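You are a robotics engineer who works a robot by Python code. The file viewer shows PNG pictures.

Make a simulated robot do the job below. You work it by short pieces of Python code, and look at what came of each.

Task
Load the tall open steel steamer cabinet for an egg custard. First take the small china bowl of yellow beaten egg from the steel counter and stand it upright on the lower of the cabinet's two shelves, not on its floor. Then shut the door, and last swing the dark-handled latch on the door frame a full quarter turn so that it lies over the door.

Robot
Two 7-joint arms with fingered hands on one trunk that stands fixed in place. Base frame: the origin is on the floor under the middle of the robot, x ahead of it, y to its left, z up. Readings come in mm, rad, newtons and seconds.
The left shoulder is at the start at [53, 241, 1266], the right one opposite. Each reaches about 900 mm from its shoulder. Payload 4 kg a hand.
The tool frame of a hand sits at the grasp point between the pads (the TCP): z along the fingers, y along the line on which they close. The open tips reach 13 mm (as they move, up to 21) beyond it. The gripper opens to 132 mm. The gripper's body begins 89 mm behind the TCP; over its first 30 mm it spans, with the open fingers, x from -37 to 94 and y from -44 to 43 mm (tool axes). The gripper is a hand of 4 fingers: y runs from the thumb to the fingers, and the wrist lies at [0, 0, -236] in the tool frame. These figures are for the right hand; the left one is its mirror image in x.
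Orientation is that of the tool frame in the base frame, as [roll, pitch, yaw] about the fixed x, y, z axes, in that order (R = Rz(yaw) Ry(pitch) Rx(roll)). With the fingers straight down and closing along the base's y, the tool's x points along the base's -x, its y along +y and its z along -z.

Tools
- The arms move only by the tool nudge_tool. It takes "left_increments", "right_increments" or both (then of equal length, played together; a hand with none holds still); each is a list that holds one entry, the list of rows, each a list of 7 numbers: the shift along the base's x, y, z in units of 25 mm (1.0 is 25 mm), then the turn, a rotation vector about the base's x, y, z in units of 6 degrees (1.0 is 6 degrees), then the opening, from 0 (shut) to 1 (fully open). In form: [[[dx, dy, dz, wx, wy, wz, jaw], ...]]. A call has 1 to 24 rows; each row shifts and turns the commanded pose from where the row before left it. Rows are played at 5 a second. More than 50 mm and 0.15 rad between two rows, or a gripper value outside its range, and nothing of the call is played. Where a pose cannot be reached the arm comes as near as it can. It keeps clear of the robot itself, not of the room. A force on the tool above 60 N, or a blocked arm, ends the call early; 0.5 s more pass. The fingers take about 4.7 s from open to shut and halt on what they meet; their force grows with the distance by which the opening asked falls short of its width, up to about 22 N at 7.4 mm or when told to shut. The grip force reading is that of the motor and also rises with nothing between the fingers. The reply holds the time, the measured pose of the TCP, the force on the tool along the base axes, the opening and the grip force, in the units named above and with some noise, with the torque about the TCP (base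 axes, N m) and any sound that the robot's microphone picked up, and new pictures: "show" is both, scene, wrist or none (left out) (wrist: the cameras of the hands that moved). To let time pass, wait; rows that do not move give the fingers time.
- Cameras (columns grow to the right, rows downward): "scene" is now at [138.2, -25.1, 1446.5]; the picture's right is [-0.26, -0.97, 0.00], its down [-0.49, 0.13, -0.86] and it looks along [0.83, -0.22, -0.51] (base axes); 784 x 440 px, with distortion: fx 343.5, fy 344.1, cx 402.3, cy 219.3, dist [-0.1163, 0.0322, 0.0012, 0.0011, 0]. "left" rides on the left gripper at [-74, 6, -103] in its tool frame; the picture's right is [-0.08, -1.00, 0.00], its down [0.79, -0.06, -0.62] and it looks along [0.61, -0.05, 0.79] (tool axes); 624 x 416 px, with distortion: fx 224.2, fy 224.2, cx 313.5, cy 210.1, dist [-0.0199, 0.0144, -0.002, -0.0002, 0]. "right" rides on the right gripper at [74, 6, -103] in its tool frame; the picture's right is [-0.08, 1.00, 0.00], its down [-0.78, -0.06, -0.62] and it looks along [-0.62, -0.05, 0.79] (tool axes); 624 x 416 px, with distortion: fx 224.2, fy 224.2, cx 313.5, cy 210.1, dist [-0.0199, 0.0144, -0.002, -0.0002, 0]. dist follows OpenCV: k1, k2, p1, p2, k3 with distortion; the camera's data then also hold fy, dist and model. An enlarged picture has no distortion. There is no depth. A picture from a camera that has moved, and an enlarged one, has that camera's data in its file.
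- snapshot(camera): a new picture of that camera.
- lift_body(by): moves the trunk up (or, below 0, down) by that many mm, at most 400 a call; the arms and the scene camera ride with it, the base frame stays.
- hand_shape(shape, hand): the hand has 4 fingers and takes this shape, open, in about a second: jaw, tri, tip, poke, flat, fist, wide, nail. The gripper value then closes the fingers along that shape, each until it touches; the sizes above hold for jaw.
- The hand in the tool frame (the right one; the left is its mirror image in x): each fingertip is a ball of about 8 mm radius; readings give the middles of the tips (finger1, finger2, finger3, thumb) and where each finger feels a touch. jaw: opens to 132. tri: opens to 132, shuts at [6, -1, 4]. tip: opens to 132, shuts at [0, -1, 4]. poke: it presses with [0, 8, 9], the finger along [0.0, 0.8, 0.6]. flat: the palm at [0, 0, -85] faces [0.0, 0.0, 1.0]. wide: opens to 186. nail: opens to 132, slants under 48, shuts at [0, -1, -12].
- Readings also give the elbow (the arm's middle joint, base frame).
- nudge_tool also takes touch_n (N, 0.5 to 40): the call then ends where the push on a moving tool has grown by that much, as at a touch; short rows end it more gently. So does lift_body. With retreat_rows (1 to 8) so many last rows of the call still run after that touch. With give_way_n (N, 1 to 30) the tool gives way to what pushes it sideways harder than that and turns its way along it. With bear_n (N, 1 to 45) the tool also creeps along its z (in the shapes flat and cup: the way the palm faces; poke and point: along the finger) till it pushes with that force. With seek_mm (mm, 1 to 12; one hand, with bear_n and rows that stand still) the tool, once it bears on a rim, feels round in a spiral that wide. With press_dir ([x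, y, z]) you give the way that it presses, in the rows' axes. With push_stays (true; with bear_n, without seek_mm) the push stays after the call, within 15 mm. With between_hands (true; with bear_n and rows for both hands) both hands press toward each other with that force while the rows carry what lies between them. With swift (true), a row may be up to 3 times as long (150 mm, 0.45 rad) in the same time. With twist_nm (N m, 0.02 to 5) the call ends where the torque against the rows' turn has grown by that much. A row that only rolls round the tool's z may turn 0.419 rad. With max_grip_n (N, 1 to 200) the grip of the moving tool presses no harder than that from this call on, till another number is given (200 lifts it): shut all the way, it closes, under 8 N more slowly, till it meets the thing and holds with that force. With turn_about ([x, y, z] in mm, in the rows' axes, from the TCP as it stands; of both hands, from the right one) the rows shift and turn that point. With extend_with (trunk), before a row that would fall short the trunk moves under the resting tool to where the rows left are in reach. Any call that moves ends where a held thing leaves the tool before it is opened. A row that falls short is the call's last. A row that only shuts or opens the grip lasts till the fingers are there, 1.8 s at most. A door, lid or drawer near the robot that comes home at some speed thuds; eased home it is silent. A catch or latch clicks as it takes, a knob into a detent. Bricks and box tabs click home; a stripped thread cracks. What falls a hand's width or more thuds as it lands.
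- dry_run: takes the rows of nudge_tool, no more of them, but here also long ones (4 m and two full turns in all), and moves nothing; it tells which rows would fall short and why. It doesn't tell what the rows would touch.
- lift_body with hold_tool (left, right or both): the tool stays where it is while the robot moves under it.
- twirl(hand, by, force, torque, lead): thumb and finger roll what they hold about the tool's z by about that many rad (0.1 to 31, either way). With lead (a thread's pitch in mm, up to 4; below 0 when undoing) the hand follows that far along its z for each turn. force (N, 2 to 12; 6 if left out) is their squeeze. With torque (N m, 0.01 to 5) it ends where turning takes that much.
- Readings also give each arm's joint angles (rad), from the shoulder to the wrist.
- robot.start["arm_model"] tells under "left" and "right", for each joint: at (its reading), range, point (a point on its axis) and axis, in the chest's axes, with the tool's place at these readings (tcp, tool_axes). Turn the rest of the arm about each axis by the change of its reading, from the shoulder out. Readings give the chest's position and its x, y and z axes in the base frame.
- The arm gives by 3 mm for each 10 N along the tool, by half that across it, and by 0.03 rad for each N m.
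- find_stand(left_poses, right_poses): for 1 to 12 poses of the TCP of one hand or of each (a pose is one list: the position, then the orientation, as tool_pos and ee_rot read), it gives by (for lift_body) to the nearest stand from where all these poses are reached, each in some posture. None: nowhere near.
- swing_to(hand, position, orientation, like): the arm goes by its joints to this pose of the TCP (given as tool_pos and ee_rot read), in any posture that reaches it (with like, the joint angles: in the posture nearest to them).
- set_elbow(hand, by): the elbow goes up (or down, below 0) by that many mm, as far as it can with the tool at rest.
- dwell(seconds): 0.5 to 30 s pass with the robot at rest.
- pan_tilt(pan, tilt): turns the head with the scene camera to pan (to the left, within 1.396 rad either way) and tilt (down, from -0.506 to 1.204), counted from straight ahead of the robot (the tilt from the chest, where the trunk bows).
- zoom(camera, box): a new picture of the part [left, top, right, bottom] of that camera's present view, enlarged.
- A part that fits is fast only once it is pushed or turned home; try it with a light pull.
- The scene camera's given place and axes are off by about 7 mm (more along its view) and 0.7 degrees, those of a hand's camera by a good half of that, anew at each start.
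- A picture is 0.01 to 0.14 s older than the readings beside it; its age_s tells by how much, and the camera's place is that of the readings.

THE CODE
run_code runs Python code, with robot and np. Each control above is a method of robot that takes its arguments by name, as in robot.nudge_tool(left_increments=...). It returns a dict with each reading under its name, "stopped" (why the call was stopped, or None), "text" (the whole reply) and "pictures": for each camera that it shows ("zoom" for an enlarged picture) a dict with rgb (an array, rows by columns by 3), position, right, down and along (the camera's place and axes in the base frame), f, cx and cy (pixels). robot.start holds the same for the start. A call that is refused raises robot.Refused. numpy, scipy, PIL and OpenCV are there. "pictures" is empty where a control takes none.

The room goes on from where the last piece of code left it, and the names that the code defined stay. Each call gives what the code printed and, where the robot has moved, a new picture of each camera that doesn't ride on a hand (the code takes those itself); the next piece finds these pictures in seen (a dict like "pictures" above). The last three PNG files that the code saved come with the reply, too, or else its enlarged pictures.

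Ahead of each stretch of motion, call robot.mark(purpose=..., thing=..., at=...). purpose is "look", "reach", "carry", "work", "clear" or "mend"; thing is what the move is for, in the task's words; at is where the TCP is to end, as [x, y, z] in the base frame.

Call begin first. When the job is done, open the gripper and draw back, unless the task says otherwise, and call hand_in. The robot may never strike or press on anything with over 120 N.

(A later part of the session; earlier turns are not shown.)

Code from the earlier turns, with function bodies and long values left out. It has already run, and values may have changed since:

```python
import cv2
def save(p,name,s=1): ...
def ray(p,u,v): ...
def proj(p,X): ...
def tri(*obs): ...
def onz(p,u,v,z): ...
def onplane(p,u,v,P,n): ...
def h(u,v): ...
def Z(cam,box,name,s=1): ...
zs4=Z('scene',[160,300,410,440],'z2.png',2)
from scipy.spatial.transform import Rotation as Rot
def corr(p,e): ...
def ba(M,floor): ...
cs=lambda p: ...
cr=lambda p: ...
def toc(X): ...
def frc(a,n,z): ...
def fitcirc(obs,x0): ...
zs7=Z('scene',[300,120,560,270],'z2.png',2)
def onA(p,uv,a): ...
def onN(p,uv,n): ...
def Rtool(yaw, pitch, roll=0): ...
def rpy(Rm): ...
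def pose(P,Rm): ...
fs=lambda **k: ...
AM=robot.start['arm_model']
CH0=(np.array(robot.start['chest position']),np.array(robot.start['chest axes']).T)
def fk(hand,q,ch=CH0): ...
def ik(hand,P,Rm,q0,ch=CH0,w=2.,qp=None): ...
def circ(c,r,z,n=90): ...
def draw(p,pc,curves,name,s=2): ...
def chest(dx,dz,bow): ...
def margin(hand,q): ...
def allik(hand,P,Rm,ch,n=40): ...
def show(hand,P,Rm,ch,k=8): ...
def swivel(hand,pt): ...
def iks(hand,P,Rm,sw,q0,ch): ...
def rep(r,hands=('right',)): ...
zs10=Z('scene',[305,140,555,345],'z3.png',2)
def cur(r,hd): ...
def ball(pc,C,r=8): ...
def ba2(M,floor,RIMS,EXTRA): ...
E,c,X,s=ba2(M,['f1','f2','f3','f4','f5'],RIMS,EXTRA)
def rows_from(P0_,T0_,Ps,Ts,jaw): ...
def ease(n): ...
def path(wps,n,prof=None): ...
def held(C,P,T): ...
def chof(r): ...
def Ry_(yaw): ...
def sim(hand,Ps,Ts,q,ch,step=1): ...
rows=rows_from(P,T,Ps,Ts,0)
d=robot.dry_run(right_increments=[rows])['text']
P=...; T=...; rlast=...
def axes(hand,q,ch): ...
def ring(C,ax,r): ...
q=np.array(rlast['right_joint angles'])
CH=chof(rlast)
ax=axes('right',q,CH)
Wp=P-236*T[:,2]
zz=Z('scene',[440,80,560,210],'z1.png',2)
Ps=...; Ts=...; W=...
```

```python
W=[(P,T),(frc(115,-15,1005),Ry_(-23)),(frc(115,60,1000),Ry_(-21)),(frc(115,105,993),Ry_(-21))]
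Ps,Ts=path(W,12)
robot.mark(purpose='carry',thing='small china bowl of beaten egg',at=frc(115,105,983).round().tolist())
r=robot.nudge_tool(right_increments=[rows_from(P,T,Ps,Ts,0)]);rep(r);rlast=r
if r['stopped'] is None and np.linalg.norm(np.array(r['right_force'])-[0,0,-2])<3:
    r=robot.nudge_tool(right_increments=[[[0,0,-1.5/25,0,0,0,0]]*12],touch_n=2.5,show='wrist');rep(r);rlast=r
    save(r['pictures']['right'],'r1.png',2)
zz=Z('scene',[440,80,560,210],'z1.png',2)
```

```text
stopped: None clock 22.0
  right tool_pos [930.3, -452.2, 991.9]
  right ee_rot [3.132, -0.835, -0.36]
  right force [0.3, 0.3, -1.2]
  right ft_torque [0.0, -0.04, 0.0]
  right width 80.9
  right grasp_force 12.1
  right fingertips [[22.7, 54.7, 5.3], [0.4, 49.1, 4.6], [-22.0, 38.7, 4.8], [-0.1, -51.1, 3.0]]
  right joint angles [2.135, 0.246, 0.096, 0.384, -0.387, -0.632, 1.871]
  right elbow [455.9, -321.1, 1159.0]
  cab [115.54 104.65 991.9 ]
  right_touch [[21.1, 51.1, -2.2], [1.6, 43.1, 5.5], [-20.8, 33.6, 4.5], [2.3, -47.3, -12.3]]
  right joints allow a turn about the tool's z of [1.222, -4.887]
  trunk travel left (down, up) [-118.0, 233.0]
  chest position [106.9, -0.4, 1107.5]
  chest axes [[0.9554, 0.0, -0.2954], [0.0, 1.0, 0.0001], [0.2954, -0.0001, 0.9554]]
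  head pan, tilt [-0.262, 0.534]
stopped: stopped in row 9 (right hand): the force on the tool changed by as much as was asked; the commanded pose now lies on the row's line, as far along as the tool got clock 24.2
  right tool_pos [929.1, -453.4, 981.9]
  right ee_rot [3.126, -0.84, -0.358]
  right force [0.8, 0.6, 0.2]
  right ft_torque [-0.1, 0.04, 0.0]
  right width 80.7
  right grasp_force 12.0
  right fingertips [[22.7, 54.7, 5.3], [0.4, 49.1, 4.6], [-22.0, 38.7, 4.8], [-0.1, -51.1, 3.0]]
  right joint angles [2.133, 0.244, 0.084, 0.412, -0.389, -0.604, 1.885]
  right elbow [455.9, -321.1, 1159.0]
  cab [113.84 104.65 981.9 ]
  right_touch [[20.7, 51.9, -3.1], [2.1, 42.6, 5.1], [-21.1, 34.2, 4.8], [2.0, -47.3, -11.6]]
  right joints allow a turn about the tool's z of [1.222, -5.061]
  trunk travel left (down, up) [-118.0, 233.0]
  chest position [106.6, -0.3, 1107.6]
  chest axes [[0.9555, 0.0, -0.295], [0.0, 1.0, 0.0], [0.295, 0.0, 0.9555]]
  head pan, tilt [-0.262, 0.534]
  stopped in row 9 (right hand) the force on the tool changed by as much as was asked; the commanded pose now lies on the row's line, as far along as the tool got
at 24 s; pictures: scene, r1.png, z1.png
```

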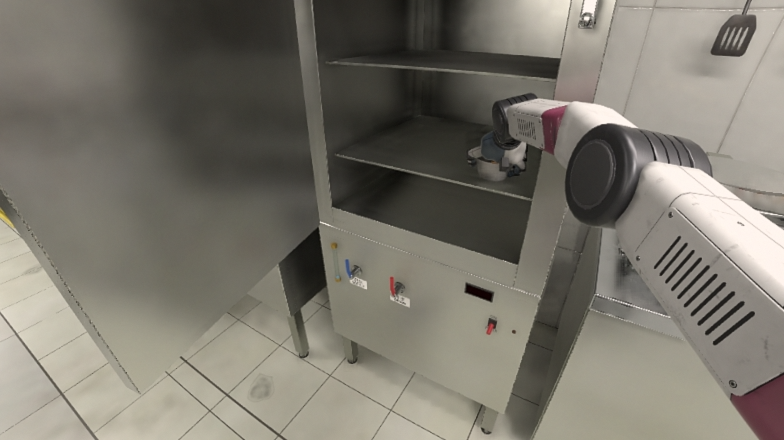

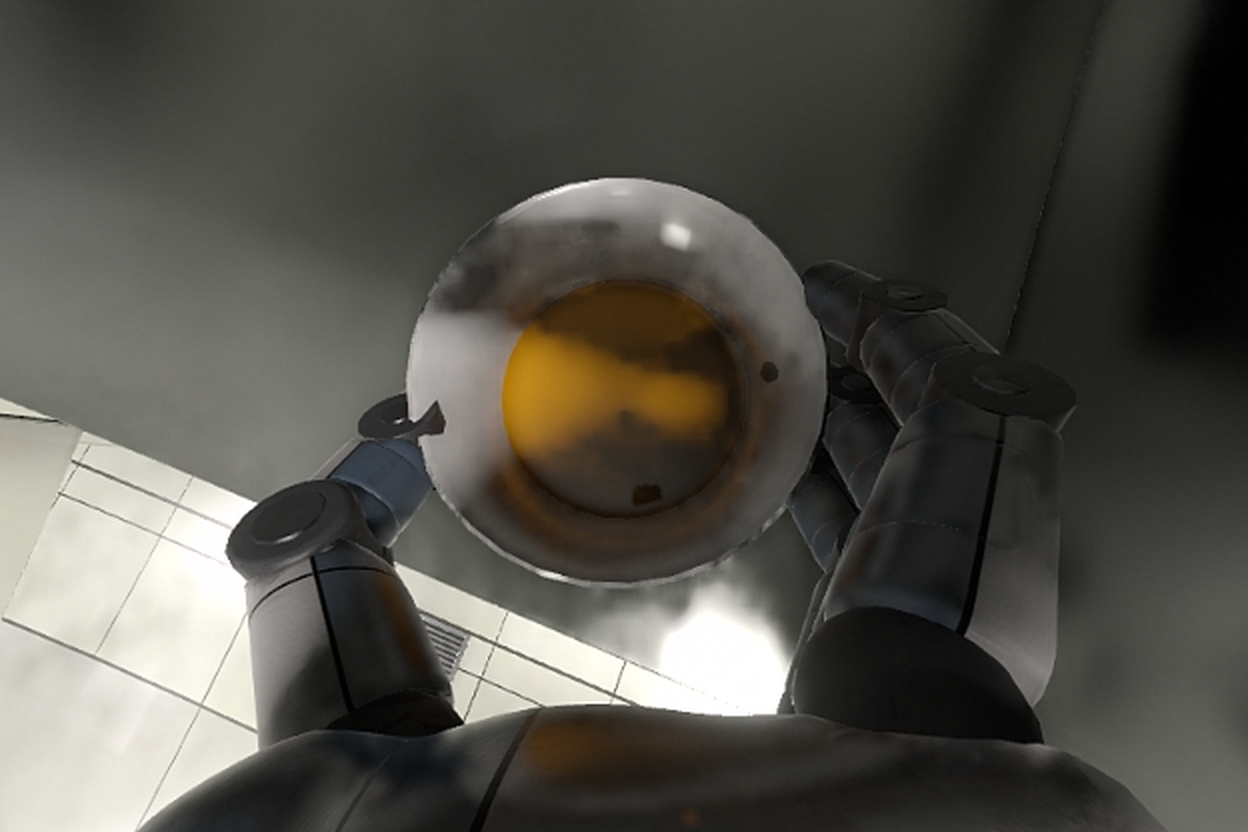

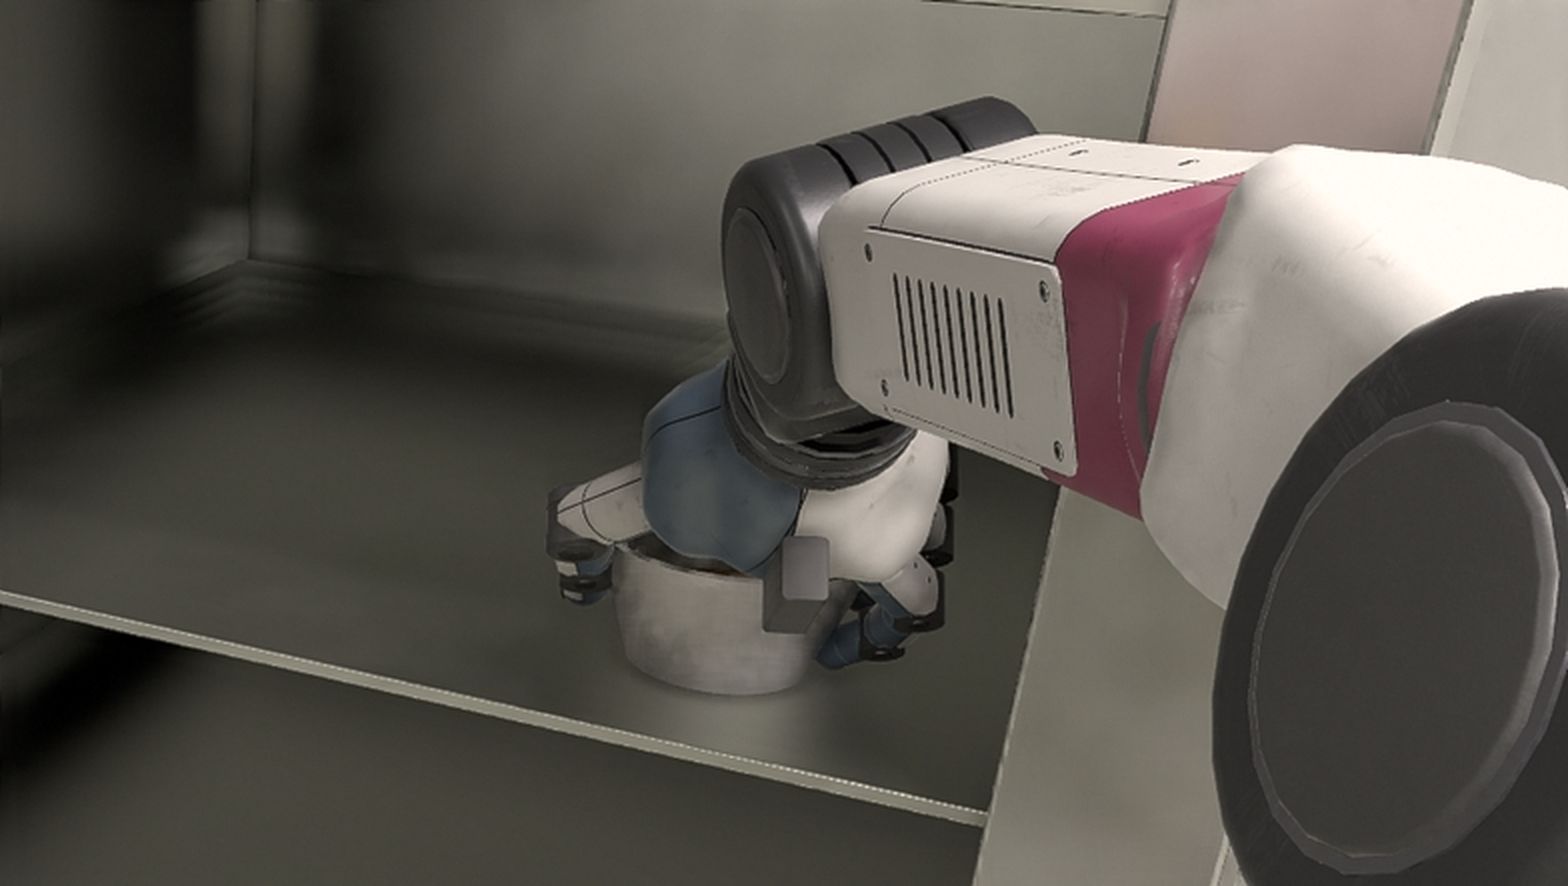

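```python
CH=chof(rlast)
# door geometry with the refined cameras
zb=X['doorB'][2]
dp=np.array([toc(onz(cs(p),*h(*uv),zb)) for p,uv in [(zs7,(162,768)),(zs7,(50,884)),(zs4,(737,73)),(zs4,(372,440)),(zs4,(216,599)),(zs4,(142,566)),(zs10,(314,368))]]);print(dp)
HG=np.array([603.,-32.])
def door(th,rad,out):
    # rad: along door from hinge, out: outward from the hinge line
    t=np.radians(th);u=np.array([-np.cos(t),-np.sin(t)]);v=np.array([np.sin(t),-np.cos(t)]);return HG+rad*u+out*v
def indoor(th,p):
    t=np.radians(th);u=np.array([-np.cos(t),-np.sin(t)]);v=np.array([np.sin(t),-np.cos(t)]);d=np.array(p)[...,:2]-HG;return np.stack([d@u,d@v],-1)
print(indoor(80.7,dp))
ql=np.array(rlast['left_joint angles']);PL,TL=cur(rlast,'left')
RL=lambda yaw,pit=10,roll=180:Rtool(yaw,pit,roll)
WL=[(PL,TL),(np.array([500,250,1270.]),RL(-10,55)),(np.array([640,490,1170.]),RL(-50,15))]
PsL,TsL=path(WL,20)
qq=sim('left',PsL,TsL,ql,CH,2)
print()
ths=np.arange(81,4,-5.)
sim('left',[frc(*door(t,570,22),1130) for t in ths],[RL(np.interp(t,[10,81],[-45,-72]),5) for t in ths],qq,CH)
```

```text
[[ 575.2   -45.17  741.65]
 [ 554.99 -162.13  741.65]
 [ 515.92 -354.2   741.65]
 [ 484.09 -568.55  741.65]
 [ 472.95 -638.49  741.65]
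 [ 510.38 -645.32  741.65]
 [ 575.38  -44.51  741.65]]
[[ 17.49 -25.3 ]
 [136.18 -26.35]
 [332.03 -33.86]
 [548.71 -30.64]
 [619.53 -30.33]
 [620.22   7.71]
 [ 16.81 -25.23]]
[  84. -582. 1315.] [ 2.96  0.12  1.36  1.12 -0.5  -2.    2.68] 0.0 0.01 [ 292.  254. 1403.] [  93. -573. 1551.]
[ 109. -597. 1312.] [ 2.96  0.22  1.4   1.24 -0.59 -1.96  2.69] 0.0 0.01 [ 289.  288. 1401.] [ 104. -602. 1548.]
[ 155. -624. 1304.] [ 2.96  0.4   1.45  1.44 -0.75 -1.9   2.67] 0.0 0.01 [ 281.  348. 1390.] [ 127. -654. 1537.]
[ 218. -658. 1291.] [ 2.96  0.64  1.47  1.67 -0.93 -1.81  2.59] 0.0 0.01 [ 265.  422. 1360.] [ 165. -723. 1512.]
[ 292. -691. 1274.] [ 2.94  0.91  1.47  1.86 -1.14 -1.7   2.42] 0.0 0.03 [ 240.  494. 1305.] [ 218. -794. 1473.]
[ 370. -717. 1252.] [ 2.88  1.2   1.46  1.96 -1.3  -1.53  2.14] 0.0 0.09 [ 210.  550. 1229.] [ 289. -861. 1422.]
[ 443. -739. 1227.] [ 2.77  1.44  1.43  1.91 -1.28 -1.28  1.72] 0.0 0.19 [ 176.  577. 1158.] [ 381. -923. 1362.]
[ 505. -755. 1202.] [ 2.66  1.52  1.36  1.7  -1.01 -1.1   1.19] 0.0 0.31 [ 162.  582. 1130.] [ 475. -965. 1304.]
[ 550. -763. 1182.] [ 2.54  1.48  1.31  1.43 -0.66 -1.1   0.72] 0.0 0.43 [ 177.  580. 1132.] [ 550. -987. 1259.]
[ 574. -766. 1171.] [ 2.44  1.42  1.3   1.25 -0.46 -1.18  0.47] 0.0 0.53 [ 199.  576. 1139.] [ 591. -994. 1234.]
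[ 577. -767. 1170.] [ 2.43  1.41  1.3   1.22 -0.44 -1.2   0.44] 0.0 0.54 [ 202.  575. 1140.] [ 596. -994. 1231.]

[ 536. -598. 1130.] [ 2.01  0.96  1.48  0.86 -0.05 -1.36  0.08] 0.0 0.65 [ 346.  505. 1129.] [ 642. -808. 1151.]
[ 486. -590. 1130.] [ 2.03  1.11  1.47  1.24 -0.08 -1.1   0.12] 0.0 0.91 [ 304.  535. 1128.] [ 586. -804. 1151.]
[ 438. -578. 1130.] [ 2.06  1.19  1.46  1.51 -0.1  -0.88  0.16] 0.0 0.91 [ 279.  548. 1127.] [ 531. -794. 1151.]
[ 391. -562. 1130.] [ 2.08  1.23  1.45  1.73 -0.14 -0.68  0.21] 0.0 0.79 [ 267.  554. 1128.] [ 477. -781. 1151.]
[ 346. -541. 1130.] [ 2.12  1.22  1.41  1.9  -0.18 -0.47  0.27] 0.0 0.62 [ 268.  553. 1133.] [ 424. -763. 1151.]
[ 302. -517. 1130.] [ 2.19  1.17  1.34  2.03 -0.22 -0.26  0.34] 0.0 0.49 [ 281.  545. 1146.] [ 373. -741. 1151.]
[ 261. -489. 1130.] [ 2.27  1.07  1.25  2.12 -0.2  -0.05  0.38] 0.0 0.4 [ 305.  528. 1167.] [ 325. -716. 1151.]
[ 223. -457. 1130.] [ 2.31  0.93  1.2   2.16 -0.16  0.15  0.39] 0.0 0.35 [ 336.  500. 1190.] [ 279. -686. 1151.]
[ 187. -423. 1130.] [ 2.33  0.77  1.2   2.16 -0.1   0.33  0.4 ] 0.0 0.35 [ 368.  461. 1209.] [ 235. -653. 1151.]
[ 155. -385. 1130.] [ 2.33  0.61  1.21  2.12 -0.05  0.47  0.41] 0.0 0.39 [ 397.  414. 1225.] [ 195. -617. 1151.]
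[ 126. -344. 1130.] [2.33 0.44 1.22 2.04 0.01 0.58 0.42] 0.0 0.48 [ 420.  362. 1235.] [ 158. -578. 1151.]
[ 100. -302. 1130.] [2.32 0.28 1.23 1.91 0.06 0.64 0.43] 0.0 0.6 [ 434.  309. 1240.] [ 125. -536. 1151.]
[  79. -257. 1130.] [2.31 0.13 1.24 1.75 0.11 0.66 0.42] 0.0 0.53 [ 441.  256. 1240.] [  96. -492. 1151.]
[  61. -210. 1130.] [ 2.3  -0.02  1.23  1.56  0.17  0.64  0.41] 0.0 0.38 [ 441.  204. 1235.] [  71. -445. 1151.]
[  48. -162. 1130.] [ 2.28 -0.18  1.21  1.32  0.24  0.58  0.38] 0.0 0.22 [ 435.  152. 1224.] [  49. -398. 1151.]
[  38. -113. 1130.] [ 2.24 -0.35  1.17  1.01  0.32  0.44  0.34] 0.0 0.06 [ 422.   98. 1204.] [  38. -349. 1151.]
at 24 s; pictures: none, as the robot has not moved
```

```python
P,T=cur(rlast,'right')
W=[(P,T),(frc(110,80,1002),Ry_(-24)),(frc(108,30,1012),Ry_(-29)),(frc(100,-70,1030),Ry_(-34))]
Ps,Ts=path(W,11)
robot.mark(purpose='clear',thing='small china bowl of beaten egg',at=Ps[-1].round().tolist())
r=robot.nudge_tool(right_increments=[[[0,0,0,0,0,0,1.0]]]);print(r['stopped'],r['right_width'],r['right_fingertips'],r['right_force'],r.get('right_touch'));rlast=r
if r['stopped'] is None and r['right_width']>124:
    r=robot.nudge_tool(right_increments=[rows_from(P,T,Ps,Ts,1.0)],show='wrist');rep(r);rlast=r
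    save(r['pictures']['right'],'r1.png',2)
zz=Z('scene',[440,110,560,220],'z1.png',2)
```

```text
None 131.5 [[22.4, 73.7, 4.5], [0.3, 74.0, 6.1], [-23.0, 73.9, 5.9], [-0.1, -75.5, 3.8]] [-0.4, -1.9, -0.4] None
stopped: None clock 28.5
  right tool_pos [797.1, -339.1, 1030.1]
  right ee_rot [3.141, -0.831, -0.599]
  right force [0.2, -0.7, -0.2]
  right ft_torque [-0.01, 0.01, 0.02]
  right width 131.4
  right grasp_force 0.0
  right fingertips [[22.4, 73.7, 4.5], [0.3, 74.0, 6.1], [-23.0, 73.9, 5.9], [0.2, -75.1, 3.0]]
  right joint angles [2.693, -0.243, -0.298, 1.45, -0.332, -0.316, 2.525]
  right elbow [376.6, -166.8, 1328.3]
  cab [ 101.33  -69.51 1030.1 ]
  right joints allow a turn about the tool's z of [0.524, -6.109]
  trunk travel left (down, up) [-118.0, 233.0]
  chest position [106.5, -0.3, 1107.6]
  chest axes [[0.9555, 0.0, -0.295], [0.0, 1.0, 0.0], [0.295, 0.0, 0.9555]]
  head pan, tilt [-0.262, 0.534]
at 28 s; pictures: scene, r1.png, z1.png
```

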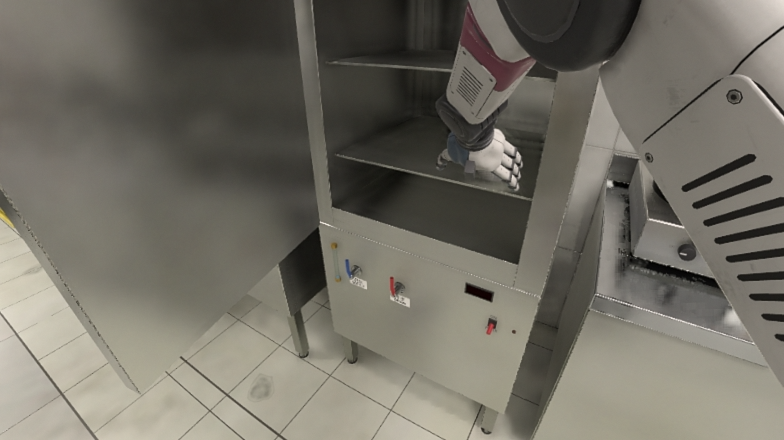

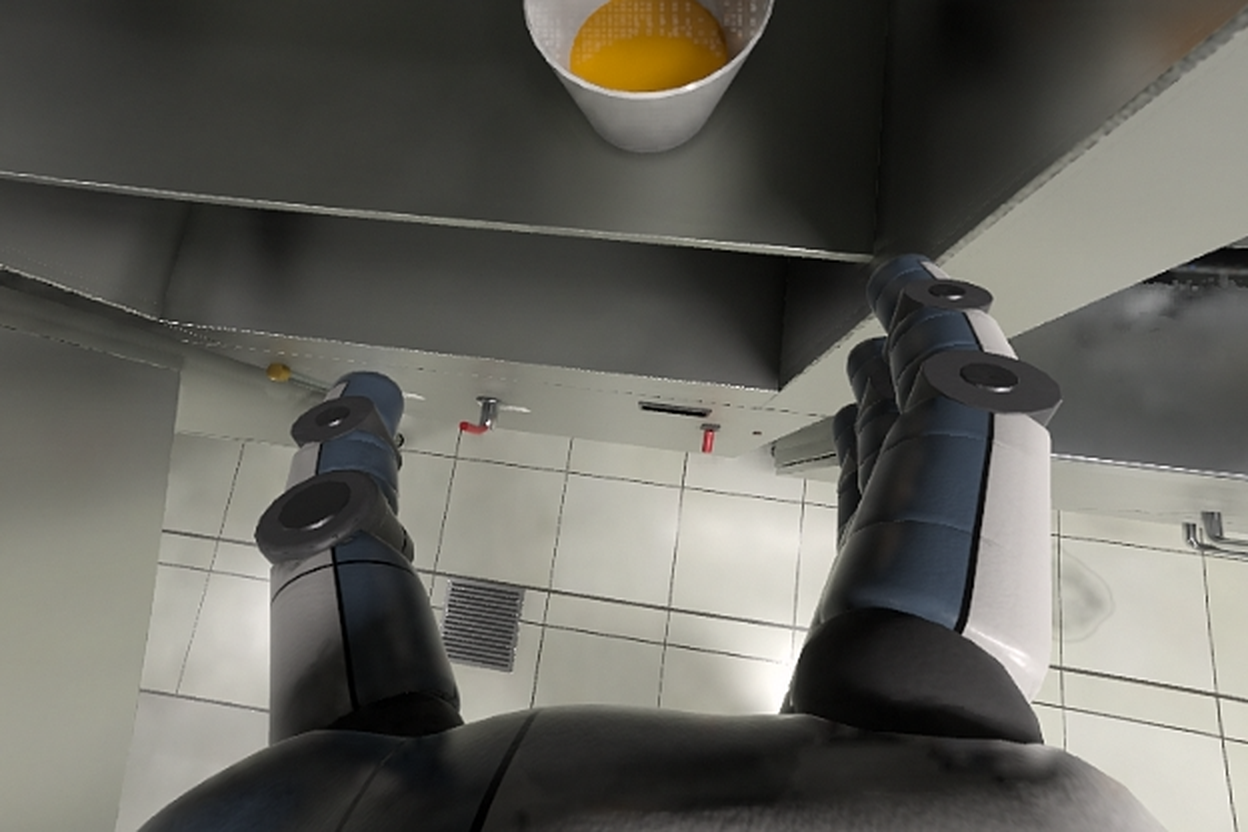

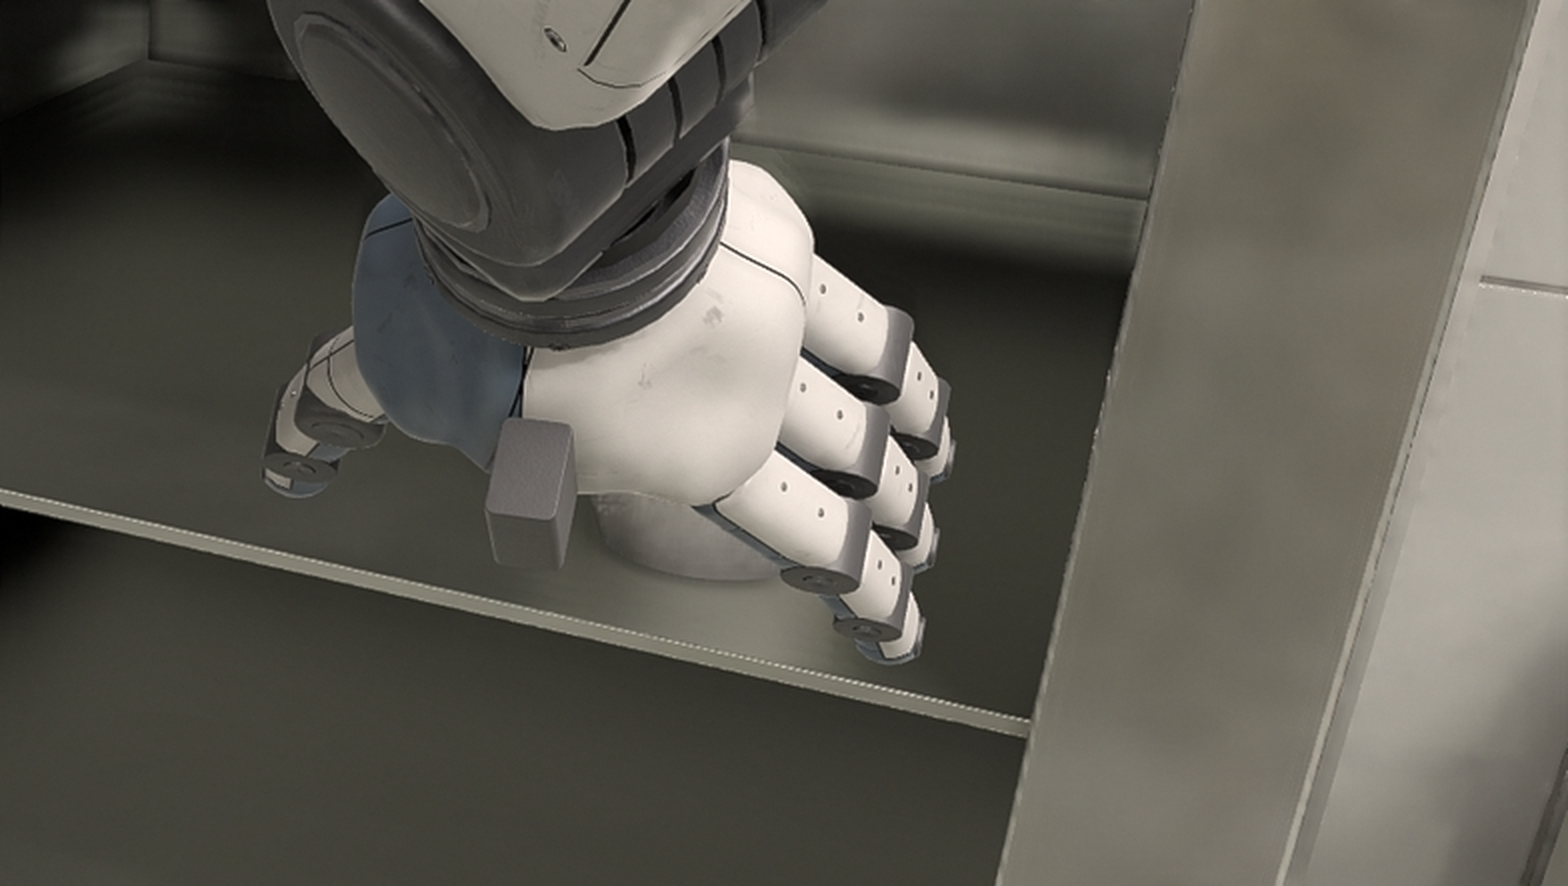

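```python
CH=chof(rlast);q0=np.array(rlast['right_joint angles'])
Rn=Rtool(-45,0)
Rw=Rtool(-45,6)
Pw=frc(-135,-160,1310)
PV=np.array([-36.6,1299.])
def latch(t,n=-85,rad=100): return frc(PV[0]+rad*np.sin(np.radians(t)),n,PV[1]+rad*np.cos(np.radians(t))),Rtool(-45,0,-t)
for sw in (60,75,90):
    qw,e=iks('right',Pw,Rw,sw,np.array([2.7,.9,1.2,2.,0,-.3,1.]),CH);print(sw,qw,e,fk('right',qw,CH)[2][3])
qw,e=iks('right',Pw,Rw,90,np.array([2.7,.9,1.2,2.,0,-.3,1.]),CH)
for s_ in np.linspace(0,1,11):
    p,t,pt=fk('right',q0+(qw-q0)*s_,CH);print(toc(p).round(),toc(pt[5]).round(),toc(pt[3]).round(),t[:,2])
seq=[(frc(-40,-160,1340),Rw),(frc(55,-130,1360),Rn),(frc(55,-55,1360),Rn),(frc(30,-140,1380),Rn),latch(0,-140)]+[latch(t) for t in range(0,91,15)]
sim('right',[s_[0] for s_ in seq],[s_[1] for s_ in seq],qw,CH)
```

```text
60 [ 2.96  1.07  1.12  2.17 -2.39 -1.84  2.99] 11.757862799056685 [ 224.86 -529.83 1262.07]
75 [ 2.96  1.08  1.12  2.17 -2.39 -1.84  2.99] 3.9713977717812576 [ 224.44 -530.39 1261.33]
90 [ 2.73  1.11  1.39  2.17 -2.47 -1.92  2.9 ] 3.26540580689313e-13 [ 246.36 -535.94 1233.74]
[ 102.  -70. 1031.] [  70. -242. 1190.] [ -76. -489. 1328.] [ 0.61 -0.42 -0.67]
[  66. -109.  965.] [  59. -246. 1158.] [-102. -457. 1333.] [ 0.43 -0.39 -0.82]
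[  41. -151.  928.] [  54. -260. 1138.] [-131. -428. 1334.] [ 0.29 -0.36 -0.89]
[  26. -184.  917.] [  51. -279. 1132.] [-163. -401. 1333.] [ 0.21 -0.36 -0.91]
[  20. -203.  927.] [  48. -301. 1141.] [-197. -378. 1329.] [ 0.21 -0.37 -0.9 ]
[  21. -208.  956.] [  40. -322. 1162.] [-233. -358. 1322.] [ 0.28 -0.4  -0.87]
[  23. -201. 1003.] [  25. -340. 1194.] [-271. -342. 1311.] [ 0.41 -0.42 -0.81]
[  19. -186. 1068.] [   1. -356. 1231.] [-310. -329. 1297.] [ 0.56 -0.45 -0.69]
[  -4. -170. 1147.] [ -35. -370. 1270.] [-349. -321. 1279.] [ 0.69 -0.5  -0.52]
[ -54. -159. 1233.] [ -81. -382. 1306.] [-389. -318. 1258.] [ 0.75 -0.59 -0.31]
[-135. -160. 1310.] [-135. -395. 1335.] [-427. -320. 1234.] [ 0.7 -0.7 -0.1]
[ -40. -160. 1340.] [ 2.66  0.82  1.4   1.91 -2.46 -1.91  2.95] 0.0 0.05 [ 309. -472. 1280.] [ -40. -395. 1365.]
[  55. -130. 1360.] [ 2.57  0.58  1.34  1.59 -2.59 -1.76  2.98] 0.0 0.03 [ 361. -406. 1292.] [  55. -366. 1360.]
[  55.  -55. 1360.] [ 2.52  0.6   1.31  1.38 -2.64 -1.56  2.93] 0.0 0.08 [ 369. -410. 1278.] [  55. -291. 1360.]
[  30. -140. 1380.] [ 2.63  0.63  1.35  1.64 -2.56 -1.79  2.94] 0.0 0.07 [ 345. -419. 1300.] [  30. -376. 1380.]
[ -37. -140. 1399.] [ 2.71  0.78  1.37  1.77 -2.54 -1.8   2.86] 0.0 0.14 [ 306. -463. 1295.] [ -37. -376. 1399.]
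[ -37.  -85. 1399.] [ 2.67  0.8   1.34  1.64 -2.59 -1.65  2.82] 0.0 0.18 [ 311. -468. 1284.] [ -37. -321. 1399.]
[ -11.  -85. 1396.] [ 2.68  0.73  1.28  1.58 -2.56 -1.63  2.61] 0.0 0.29 [ 321. -449. 1295.] [ -11. -321. 1396.]
[  13.  -85. 1386.] [ 2.68  0.67  1.22  1.54 -2.53 -1.61  2.41] 0.0 0.28 [ 330. -431. 1303.] [  13. -321. 1386.]
[  34.  -85. 1370.] [ 2.68  0.61  1.16  1.52 -2.51 -1.59  2.22] 0.0 0.29 [ 339. -417. 1308.] [  34. -321. 1370.]
[  50.  -85. 1349.] [ 2.68  0.57  1.09  1.52 -2.49 -1.58  2.03] 0.0 0.29 [ 345. -405. 1311.] [  50. -321. 1349.]
[  60.  -85. 1325.] [ 2.68  0.55  1.02  1.53 -2.47 -1.57  1.85] 0.0 0.29 [ 349. -398. 1312.] [  60. -321. 1325.]
[  63.  -85. 1299.] [ 2.68  0.53  0.95  1.57 -2.46 -1.57  1.68] 0.0 0.28 [ 350. -394. 1314.] [  63. -321. 1299.]
at 28 s; pictures: none, as the robot has not moved
```

```python
P,T=cur(rlast,'right');PL,TL=cur(rlast,'left')
qr,e=ik('right',P+[0,0,160],T,np.array(rlast['right_joint angles'])-[.35,0,0,0,0,0,0],CH0,w=1);print(qr,e)
Pw=frc(-125,-215,1320)
Ps,Ts=path([(P+[0,0,160],T),(frc(10,-170,1240),Rtool(-38,27)),(Pw,Rw)],8)
qw=sim('right',Ps,Ts,qr,CH0)
seq=[(frc(-40,-210,1340),Rw),(frc(55,-180,1360),Rn),(frc(55,-55,1360),Rn),(frc(30,-140,1380),Rn),latch(0,-140)]+[latch(t) for t in range(0,91,15)]
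sim('right',[s_[0] for s_ in seq],[s_[1] for s_ in seq],qw,CH0)
print('left')
ql,e=ik('left',PL+[0,0,160],TL,np.array(rlast['left_joint angles'])-[.3,0,0,0,0,0,0],CH0,w=1);print(ql,e)
WL=[(PL+[0,0,160],TL),(np.array([490,250,1400.]),RL(-10,55)),(np.array([630,480,1290.]),RL(-50,8))]
PsL,TsL=path(WL,20)
qq=sim('left',PsL,TsL,ql,CH0,3)
print()
sim('left',[frc(*door(t,575,22),1270) for t in ths],[RL(np.interp(t,[10,81],[-50,-72]),3) for t in ths],qq,CH0)
```

```text
[ 2.19 -0.15 -0.29  1.02 -0.33 -0.52  2.47] 0.006266033042443295
[  95.  -80. 1194.] [ 2.23 -0.19 -0.31  1.12 -0.33 -0.46  2.51] 0.0 0.21 [ 340. -185. 1447.] [  62. -255. 1349.]
[  75. -109. 1204.] [ 2.33 -0.31 -0.38  1.36 -0.31 -0.31  2.59] 0.0 0.09 [ 314. -146. 1470.] [  43. -293. 1349.]
[  43. -145. 1222.] [ 2.47 -0.39 -0.35  1.61 -0.68 -0.21  2.99] 7.9 0.01 [ 277. -119. 1497.] [  14. -337. 1355.]
[   1. -175. 1245.] [ 2.62 -0.39 -0.33  1.75 -0.73 -0.19  2.99] 43.8 0.01 [ 239. -119. 1528.] [ -23. -357. 1388.]
[ -44. -196. 1271.] [ 2.77 -0.39 -0.33  1.88 -0.78 -0.18  2.99] 75.3 0.01 [ 198. -119. 1553.] [ -64. -377. 1422.]
[ -85. -209. 1296.] [ 2.9  -0.39 -0.35  1.97 -0.84 -0.17  2.99] 99.4 0.01 [ 161. -120. 1569.] [-101. -394. 1450.]
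[-114. -214. 1314.] [ 2.96 -0.39 -0.39  2.01 -0.88 -0.17  2.99] 114.0 0.01 [ 143. -121. 1576.] [-126. -399. 1466.]
[-125. -215. 1320.] [ 2.96 -0.39 -0.41  2.01 -0.89 -0.16  2.99] 119.1 0.01 [ 142. -121. 1576.] [-133. -396. 1470.]
[ -40. -210. 1340.] [ 2.89 -0.39 -0.26  1.79 -0.86 -0.39  2.99] 110.1 0.01 [ 165. -117. 1567.] [ -45. -402. 1483.]
[  55. -180. 1360.] [ 2.57 -0.39 -0.26  1.29 -0.89 -0.67  2.99] 113.9 0.01 [ 253. -117. 1518.] [  78. -371. 1476.]
[  55.  -55. 1360.] [ 2.08 -0.39 -0.92  0.93 -0.47 -0.46  2.99] 58.5 0.01 [ 349. -132. 1404.] [  81. -253. 1405.]
[  30. -140. 1380.] [ 2.54 -0.39 -0.42  1.3  -0.82 -0.52  2.99] 96.3 0.01 [ 261. -121. 1512.] [  46. -335. 1479.]
[ -37. -140. 1399.] [ 2.7  -0.39 -0.48  1.55 -0.84 -0.33  2.99] 94.4 0.01 [ 219. -123. 1543.] [ -34. -340. 1500.]
[ -37.  -85. 1399.] [ 2.48 -0.39 -0.7   1.42 -0.71 -0.21  2.99] 74.4 0.01 [ 274. -128. 1505.] [ -33. -284. 1474.]
[ -11.  -85. 1396.] [ 2.46 -0.39 -0.59  1.35 -0.99 -0.39  2.99] 61.2 0.01 [ 279. -125. 1498.] [  12. -297. 1457.]
[  13.  -85. 1386.] [ 2.43 -0.39 -0.48  1.34 -1.26 -0.52  2.99] 42.3 0.01 [ 285. -123. 1491.] [  39. -309. 1425.]
[  34.  -85. 1370.] [ 2.4  -0.39 -0.41  1.38 -1.51 -0.6   2.99] 20.3 0.01 [ 292. -121. 1482.] [  50. -318. 1386.]
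[  50.  -85. 1349.] [ 2.37 -0.39 -0.38  1.43 -1.71 -0.65  2.96] 0.0 0.01 [ 300. -120. 1473.] [  50. -321. 1349.]
[  60.  -85. 1325.] [ 2.32 -0.39 -0.36  1.41 -1.71 -0.69  2.72] 0.0 0.01 [ 310. -120. 1460.] [  60. -321. 1325.]
[  63.  -85. 1299.] [ 2.27 -0.39 -0.36  1.4  -1.74 -0.72  2.51] 0.0 0.01 [ 319. -120. 1447.] [  63. -321. 1299.]
left
[ 2.76 -0.16  0.66  0.79 -0.09 -2.    2.21] 0.2487978700562471
[  84. -583. 1475.] [ 2.77 -0.15  0.66  0.82 -0.1  -1.98  2.2 ] 0.0 0.03 [ 200.  173. 1570.] [  93. -573. 1711.]
[ 128. -612. 1461.] [ 2.91  0.01  0.63  1.14 -0.19 -1.73  2.13] 0.0 0.05 [ 158.  226. 1594.] [ 114. -627. 1696.]
[ 214. -665. 1432.] [ 2.96  0.43  0.81  1.58 -0.65 -1.44  2.21] 0.0 0.01 [ 136.  365. 1577.] [ 162. -728. 1653.]
[ 324. -711. 1391.] [ 2.96  0.9   0.8   1.89 -1.12 -1.2   2.15] 0.0 0.01 [ 118.  496. 1489.] [ 243. -835. 1575.]
[ 433. -744. 1347.] [ 2.87  1.34  0.74  1.87 -1.23 -0.92  1.63] 0.0 0.1 [ 101.  571. 1354.] [ 369. -934. 1473.]
[ 517. -762. 1311.] [ 2.47  1.4   0.86  1.47 -0.48 -0.82  0.59] 0.0 0.49 [ 120.  576. 1317.] [ 503. -988. 1378.]
[ 559. -767. 1291.] [ 2.12  1.26  0.98  1.09 -0.   -1.08  0.09] 0.0 0.85 [ 173.  560. 1318.] [  578. -1000.  1326.]
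[ 562. -767. 1290.] [ 2.1   1.24  0.99  1.06  0.03 -1.11  0.07] 0.0 0.87 [ 178.  558. 1317.] [  583. -1000.  1323.]

[ 535. -603. 1270.] [ 1.65  0.58  1.16  0.18  0.33 -1.63 -0.02] 17.2 0.15 [ 354.  407. 1274.] [ 621. -821. 1282.]
[ 485. -595. 1270.] [ 1.79  0.82  1.14  0.78  0.27 -1.31 -0.09] 0.0 0.7 [ 305.  473. 1305.] [ 587. -808. 1282.]
[ 437. -583. 1270.] [ 1.86  0.95  1.13  1.16  0.25 -1.04 -0.12] 0.0 0.97 [ 271.  504. 1315.] [ 532. -799. 1282.]
[ 389. -566. 1270.] [ 1.9   1.    1.13  1.41  0.25 -0.82 -0.14] 0.0 1.06 [ 253.  516. 1319.] [ 479. -784. 1282.]
[ 343. -546. 1270.] [ 1.91  1.02  1.15  1.6   0.27 -0.62 -0.16] 0.0 0.91 [ 249.  519. 1320.] [ 427. -766. 1282.]
[ 300. -521. 1270.] [ 1.89  1.    1.21  1.74  0.31 -0.42 -0.2 ] 0.0 0.77 [ 256.  514. 1319.] [ 378. -744. 1282.]
[ 258. -493. 1270.] [ 1.83  0.94  1.3   1.83  0.35 -0.23 -0.24] 0.0 0.68 [ 273.  502. 1313.] [ 330. -718. 1282.]
[ 219. -461. 1270.] [ 1.74  0.86  1.41  1.88  0.35 -0.05 -0.26] 0.0 0.63 [ 298.  481. 1301.] [ 285. -688. 1282.]
[ 183. -426. 1270.] [ 1.67  0.74  1.51  1.89  0.32  0.11 -0.26] 0.0 0.63 [ 325.  451. 1288.] [ 243. -654. 1282.]
[ 151. -388. 1270.] [ 1.63  0.6   1.56  1.85  0.29  0.24 -0.24] 0.0 0.66 [ 352.  412. 1279.] [ 204. -618. 1282.]
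[ 121. -347. 1270.] [ 1.61  0.46  1.59  1.77  0.26  0.33 -0.23] 0.0 0.75 [ 374.  366. 1274.] [ 169. -578. 1282.]
[  96. -304. 1270.] [ 1.59  0.31  1.6   1.64  0.24  0.39 -0.22] 0.0 0.71 [ 389.  317. 1271.] [ 137. -536. 1282.]
[  74. -259. 1270.] [ 1.59  0.15  1.61  1.48  0.23  0.4  -0.22] 0.0 0.56 [ 396.  264. 1270.] [ 109. -492. 1282.]
[  56. -212. 1270.] [ 1.6  -0.01  1.6   1.26  0.24  0.37 -0.23] 0.0 0.39 [ 395.  208. 1272.] [  85. -446. 1282.]
[  43. -163. 1270.] [ 1.61 -0.2   1.57  0.96  0.27  0.29 -0.24] 0.0 0.21 [ 383.  145. 1276.] [  65. -398. 1282.]
[  33. -114. 1270.] [ 1.61 -0.39  1.57  0.59  0.56  0.13 -0.53] 12.7 0.01 [ 358.   82. 1275.] [  55. -362. 1282.]
at 28 s; pictures: none, as the robot has not moved
```

```python
Rw=Rtool(-36,-5);Pw=frc(-150,-150,1320)
for sw in (70,85,100):
    qw,e=iks('right',Pw,Rw,sw,np.array([2.73,1.11,1.39,2.17,0.67,1.8,-0.24]),CH);print(sw,qw,e,fk('right',qw,CH)[2][3])
qw,e=iks('right',Pw,Rw,85,np.array([2.73,1.11,1.39,2.17,0.67,1.8,-0.24]),CH)
box=np.array([[x,y,z] for x in (-35,35) for y in (-85,82) for z in (13,-50)]+[[94,y,z] for y in (-20,30) for z in (-89,-125)],float)
for s_ in np.linspace(0,1,15):
    p,t,pt=fk('right',q0+(qw-q0)*s_,CH);b=toc(p+box@t.T);print(toc(p).round(),toc(pt[5]).round(),t[:,2],'max n',b[b[:,1].argmax()].round(),'knob',np.linalg.norm(b-[-36,-85,1399],axis=1).min().round(),np.linalg.norm(b-[-36,-55,1299],axis=1).min().round())
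Rp=Rtool(-40,-4)
seq=[(frc(-40,-155,1340),Rw),(frc(55,-130,1350),Rp),(frc(55,-55,1350),Rp),(frc(30,-140,1380),Rn),latch(0,-140)]+[latch(t) for t in range(0,91,15)]+[latch(90,-170)]
sim('right',[s_[0] for s_ in seq],[s_[1] for s_ in seq],qw,CH)
```

```text
70 [ 2.96  1.29  1.11  2.3   0.5   1.63 -0.26] 12.458142073999184 [ 193.87 -563.77 1202.64]
85 [ 2.96  1.3   1.11  2.3   0.5   1.62 -0.27] 4.718030380822699 [ 192.96 -564.43 1201.12]
100 [ 2.62  1.32  1.49  2.3   0.46  1.67 -0.35] 0.015300159488767548 [ 210.27 -566.85 1177.12]
[ 102.  -70. 1031.] [  70. -242. 1190.] [ 0.61 -0.42 -0.67] max n [  28.  -22. 1048.] knob 238.0 159.0
[ 120.  -83. 1008.] [  51. -237. 1173.] [ 0.67 -0.25 -0.7 ] max n [  53.  -23. 1017.] knob 263.0 180.0
[ 140.  -98. 1000.] [  36. -238. 1160.] [ 0.73 -0.11 -0.68] max n [  82.  -30. 1003.] knob 277.0 195.0
[ 159. -114. 1008.] [  24. -244. 1151.] [ 0.79  0.02 -0.61] max n [ 109.  -39. 1007.] knob 279.0 200.0
[ 174. -127. 1028.] [  14. -253. 1148.] [ 0.86  0.1  -0.51] max n [ 130.  -48. 1027.] knob 270.0 196.0
[ 182. -136. 1059.] [   6. -264. 1151.] [ 0.91  0.14 -0.39] max n [ 142.  -56. 1060.] knob 252.0 185.0
[ 181. -142. 1098.] [  -3. -277. 1159.] [ 0.95  0.15 -0.26] max n [ 140.  -62. 1102.] knob 228.0 170.0
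[ 170. -145. 1139.] [ -13. -291. 1172.] [ 0.98  0.11 -0.14] max n [ 126.  -66. 1149.] knob 201.0 156.0
[ 148. -144. 1182.] [ -26. -304. 1189.] [ 1.    0.04 -0.03] max n [  98.  -70. 1196.] knob 175.0 142.0
[ 116. -142. 1222.] [ -42. -318. 1209.] [ 1.   -0.05  0.05] max n [  59.  -75. 1239.] knob 145.0 106.0
[  75. -140. 1257.] [ -63. -331. 1230.] [ 0.98 -0.16  0.11] max n [  10.  -81. 1278.] knob 127.0 57.0
[  26. -139. 1285.] [ -88. -343. 1251.] [ 0.95 -0.27  0.14] max n [ -31.  -85. 1241.] knob 90.0 36.0
[ -29. -139. 1305.] [-117. -356. 1270.] [ 0.91 -0.38  0.15] max n [ -94.  -92. 1264.] knob 96.0 77.0
[ -88. -143. 1317.] [-150. -369. 1287.] [ 0.86 -0.49  0.13] max n [-160. -105. 1279.] knob 88.0 102.0
[-149. -150. 1320.] [-186. -383. 1299.] [ 0.8  -0.59  0.09] max n [-228. -122. 1286.] knob 86.0 97.0
[ -40. -155. 1340.] [ 2.81  0.93  1.15  2.08  0.54  1.67 -0.09] 0.0 0.16 [ 269. -501. 1277.] [ -77. -388. 1319.]
[  55. -130. 1350.] [ 2.67  0.63  1.17  1.71  0.56  1.65 -0.04] 0.0 0.3 [ 339. -422. 1304.] [  34. -365. 1333.]
[  55.  -55. 1350.] [ 2.61  0.65  1.14  1.51  0.5   1.45 -0.09] 0.0 0.36 [ 348. -427. 1288.] [  34. -290. 1333.]
[  30. -140. 1380.] [ 2.73  0.6   1.2   1.64  0.67  1.73 -0.13] 0.0 0.24 [ 329. -412. 1321.] [  30. -376. 1380.]
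[ -37. -140. 1399.] [ 2.83  0.76  1.21  1.77  0.69  1.74 -0.21] 0.0 0.14 [ 288. -457. 1315.] [ -37. -376. 1399.]
[ -37.  -85. 1399.] [ 2.78  0.78  1.18  1.64  0.64  1.6  -0.25] 0.0 0.18 [ 296. -462. 1304.] [ -37. -321. 1399.]
[ -11.  -85. 1396.] [ 2.78  0.7   1.13  1.58  0.67  1.58 -0.46] 0.0 0.18 [ 307. -442. 1316.] [ -11. -321. 1396.]
[  13.  -85. 1386.] [ 2.78  0.63  1.07  1.54  0.69  1.55 -0.66] 0.0 0.19 [ 317. -423. 1324.] [  13. -321. 1386.]
[  34.  -85. 1370.] [ 2.77  0.58  1.01  1.52  0.72  1.54 -0.85] 0.0 0.2 [ 326. -407. 1328.] [  34. -321. 1370.]
[  50.  -85. 1349.] [ 2.76  0.53  0.95  1.52  0.74  1.52 -1.04] 0.0 0.2 [ 333. -394. 1331.] [  50. -321. 1349.]
[  60.  -85. 1325.] [ 2.76  0.5   0.88  1.53  0.75  1.51 -1.22] 0.0 0.21 [ 338. -385. 1332.] [  60. -321. 1325.]
[  63.  -85. 1299.] [ 2.76  0.48  0.81  1.57  0.77  1.5  -1.39] 0.0 0.21 [ 340. -379. 1334.] [  63. -321. 1299.]
[  63. -170. 1299.] [ 2.84  0.43  0.88  1.77  0.86  1.69 -1.32] 0.0 0.13 [ 325. -363. 1355.] [  63. -406. 1299.]
at 28 s; pictures: none, as the robot has not moved
```

```python
hb=np.array([[x,y,z] for x in (-35,0,35) for y in (82,) for z in (13,-20,-50)]+[[x,-85,z] for x in (-10,10) for z in (13,-20,-50)]+[[94,y,z] for y in (-20,30) for z in (-89,-125)]+[[x,y,-100] for x in (-40,40) for y in (-45,45)],float)
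def dbox(b,lo,hi): return np.linalg.norm(np.maximum(0,np.maximum(np.array(lo)-b,b-np.array(hi))),axis=1).min()
def clear(p,t):
    b=toc(p+hb@t.T)
    return min(dbox(b,(-48,-62,1285),(-25,0,1420)),dbox(b,(-48,-112,1388),(-25,0,1410))),dbox(b,(-70,-1,0),(0,600,1600))
res_=[]
for a in (-150,-200):
  for n in (-130,-165,-200):
    for z in (1200,1260,1320,1380):
      for yaw,pit in ((-36,-5),(-36,12),(-45,-10),(-45,5)):
        qw,e=iks('right',frc(a,n,z),Rtool(yaw,pit),95,np.array([2.73,1.11,1.39,2.17,0.67,1.8,-0.24]),CH)
        if e>1 or margin('right',qw)<.1: continue
        cl=np.array([clear(*fk('right',q0+(qw-q0)*s_,CH)[:2]) for s_ in np.linspace(0.1,1,20)]).min(0)
        res_.append((cl[0],cl[1],a,n,z,yaw,pit,margin('right',qw),qw))
res_.sort(key=lambda x:-x[0])
for x in res_[:14]: print(np.round(x[:8],2),x[8])
```

```text
[  95.     91.81 -150.   -130.   1200.    -45.      5.      0.14] [ 2.27  1.3   1.57  2.34  0.38  1.87 -0.18]
[  94.04   97.14 -150.   -130.   1200.    -45.    -10.      0.12] [ 1.9   1.34  1.75  2.39 -0.06  1.82 -0.19]
[  89.64   60.58 -150.   -130.   1200.    -36.     12.      0.18] [ 2.77  1.38  1.15  2.33  0.64  1.64 -0.22]
[  73.75   85.88 -150.   -200.   1260.    -36.     12.      0.13] [ 2.82  1.26  1.37  2.38  0.87  1.86 -0.22]
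[  64.46   98.29 -150.   -165.   1320.    -45.    -10.      0.11] [ 2.48  1.22  1.56  2.32  0.27  1.89 -0.33]
[  53.87   90.11 -150.   -130.   1260.    -45.    -10.      0.18] [ 2.26  1.31  1.57  2.33  0.11  1.8  -0.25]
[  43.12   85.3  -150.   -130.   1260.    -45.      5.      0.15] [ 2.52  1.24  1.47  2.24  0.51  1.85 -0.25]
[  40.73   65.66 -150.   -130.   1260.    -36.     -5.      0.16] [ 2.73  1.4   1.17  2.36  0.33  1.59 -0.22]
[  34.31   85.96 -150.   -130.   1320.    -45.    -10.      0.24] [ 2.52  1.25  1.46  2.24  0.24  1.77 -0.31]
[  22.36  100.06 -150.   -165.   1380.    -45.    -10.      0.16] [ 2.65  1.15  1.52  2.19  0.38  1.85 -0.4 ]
[  22.27   80.79 -150.   -130.   1320.    -45.      5.      0.17] [ 2.69  1.17  1.42  2.12  0.61  1.83 -0.33]
[  15.08   81.77 -150.   -130.   1380.    -45.    -10.      0.27] [ 2.69  1.17  1.42  2.11  0.36  1.73 -0.38]
[   5.53   75.16 -150.   -130.   1380.    -45.      5.      0.16] [ 2.81  1.08  1.41  1.96  0.69  1.8  -0.42]
at 28 s; pictures: none, as the robot has not moved
```

```python
Rw=Rtool(-39,8);Pw=frc(-140,-130,1200)
qw,e=iks('right',Pw,Rw,95,np.array([2.73,1.11,1.39,2.17,0.67,1.8,-0.24]),CH)
cl=np.array([clear(*fk('right',q0+(qw-q0)*s_,CH)[:2]) for s_ in np.linspace(0.05,1,30)]).min(0);print(qw,e,cl)
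assert e<1 and cl.min()>40
robot.mark(purpose='clear',thing='cabinet door',at=Pw.round().tolist())
r=robot.swing_to(hand='right',position=Pw.tolist(),orientation=rpy(Rw),like=qw.tolist());rep(r);rlast=r
zb1=Z('scene',[440,120,550,210],'z1.png',2)
PL,TL=cur(rlast,'left');CH=chof(rlast)
TLe=Rtool(-55,3,90);PLe=frc(*door(80.7,690,105),1100)
def slerp(T0_,T1_,s_): return Rot.from_rotvec(s_*Rot.from_matrix(T1_@T0_.T).as_rotvec()).as_matrix()@T0_
WL=[(PL,TL),(np.array([480,240,1240.]),slerp(TL,TLe,.42)),(np.array([560,440,1140.]),slerp(TL,TLe,.82)),(PLe,TLe)]
tt=np.arange(1,25)/24;prof=0.7*ease(24)+0.3*tt
PsL,TsL=path(WL,24,prof)
qq=sim('left',PsL,TsL,rlast['left_joint angles'],CH,2)
rowsL=rows_from(PL,TL,PsL,TsL,np.clip(np.linspace(.93,-.05,24),0,1))
print(np.linalg.norm(np.array(rowsL)[:,:3],axis=1).max()*25,np.radians(np.linalg.norm(np.array(rowsL)[:,3:6],axis=1).max()*6))
print(robot.dry_run(left_increments=[rowsL])['text'])
hbL=hb*[-1,1,1]
def doorclear(th,p,t,pts):
    b=indoor(th,toc(p+pts@t.T));return dbox(b,(15,-31),(621,9))
print([round(doorclear(80.7,p,t,hbL)) for p,t in zip(PsL,TsL)])
```

```text
[ 2.43  1.34  1.45  2.34  0.5   1.74 -0.19] 0.0023802859954012608 [97.52 57.69]
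stopped: None clock 31.7
  right tool_pos [583.9, -467.1, 1200.4]
  right ee_rot [-3.124, -1.429, -0.699]
  right force [0.5, 0.2, -0.3]
  right ft_torque [0.01, 0.0, 0.02]
  right width 131.4
  right grasp_force 0.1
  right fingertips [[22.4, 73.7, 4.5], [0.3, 74.0, 6.1], [-23.0, 73.9, 5.9], [-0.1, -76.3, 2.5]]
  right joint angles [2.878, 1.293, 0.944, 2.335, 0.555, 1.67, -0.075]
  right elbow [202.0, -564.6, 1194.6]
  cab [-139.94 -129.75 1200.4 ]
  trunk travel left (down, up) [-118.0, 233.0]
  chest position [105.4, -0.7, 1107.5]
  chest axes [[0.9562, -0.0001, -0.2926], [0.0001, 1.0, 0.0], [0.2926, 0.0, 0.9562]]
  head pan, tilt [-0.262, 0.534]
[  89. -586. 1313.] [ 2.96  0.15  1.34  1.15 -0.49 -1.97  2.69] 0.0 0.01 [ 290.  264. 1403.] [ 102. -580. 1549.]
[ 113. -602. 1305.] [ 2.96  0.29  1.35  1.29 -0.51 -1.89  2.71] 0.0 0.01 [ 287.  311. 1397.] [ 134. -613. 1541.]
[ 149. -625. 1294.] [ 2.96  0.48  1.34  1.45 -0.54 -1.78  2.72] 0.0 0.01 [ 278.  371. 1381.] [ 180. -661. 1525.]
[ 194. -652. 1277.] [ 2.95  0.7   1.32  1.6  -0.59 -1.68  2.71] 0.0 0.02 [ 263.  438. 1348.] [ 236. -719. 1500.]
[ 246. -682. 1257.] [ 2.93  0.94  1.3   1.71 -0.65 -1.58  2.66] 0.0 0.03 [ 242.  499. 1297.] [ 299. -784. 1463.]
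[ 304. -712. 1232.] [ 2.9   1.17  1.27  1.77 -0.71 -1.51  2.58] 0.0 0.07 [ 215.  545. 1234.] [ 364. -849. 1415.]
[ 363. -746. 1202.] [ 2.85  1.39  1.24  1.76 -0.73 -1.44  2.44] 0.0 0.12 [ 182.  573. 1170.] [ 427. -916. 1353.]
[ 420. -774. 1171.] [ 2.78  1.54  1.19  1.69 -0.68 -1.37  2.25] 0.0 0.19 [ 156.  583. 1124.] [ 484. -971. 1286.]
[ 474. -788. 1144.] [ 2.71  1.58  1.11  1.55 -0.54 -1.29  2.04] 0.0 0.26 [ 150.  584. 1109.] [  533. -1002.  1226.]
[ 522. -780. 1125.] [ 2.6   1.52  1.03  1.39 -0.32 -1.22  1.82] 0.0 0.37 [ 167.  582. 1119.] [  575. -1004.  1178.]
[ 560. -757. 1112.] [ 2.44  1.41  1.    1.23 -0.07 -1.19  1.63] 0.0 0.52 [ 202.  575. 1132.] [ 607. -987. 1143.]
[ 587. -737. 1103.] [ 2.31  1.31  1.01  1.1   0.11 -1.2   1.52] 0.0 0.66 [ 234.  565. 1136.] [ 629. -969. 1120.]
[ 595. -730. 1100.] [ 2.27  1.27  1.02  1.06  0.16 -1.21  1.49] 0.0 0.7 [ 246.  561. 1136.] [ 636. -962. 1112.]
37.48903303286898 0.10119449700972508
every row is in reach
left fingertips at the last pose, as now bent (base frame): [[698.0, 490.0, 1027.0], [679.0, 477.0, 1027.0], [661.0, 464.0, 1027.0], [683.0, 471.0, 1177.0]]
[299, 286, 268, 245, 220, 192, 165, 140, 123, 110, 97, 100, 119, 119, 107, 103, 106, 105, 101, 99, 95, 95, 96, 94]
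at 32 s; pictures: scene, z1.png
```

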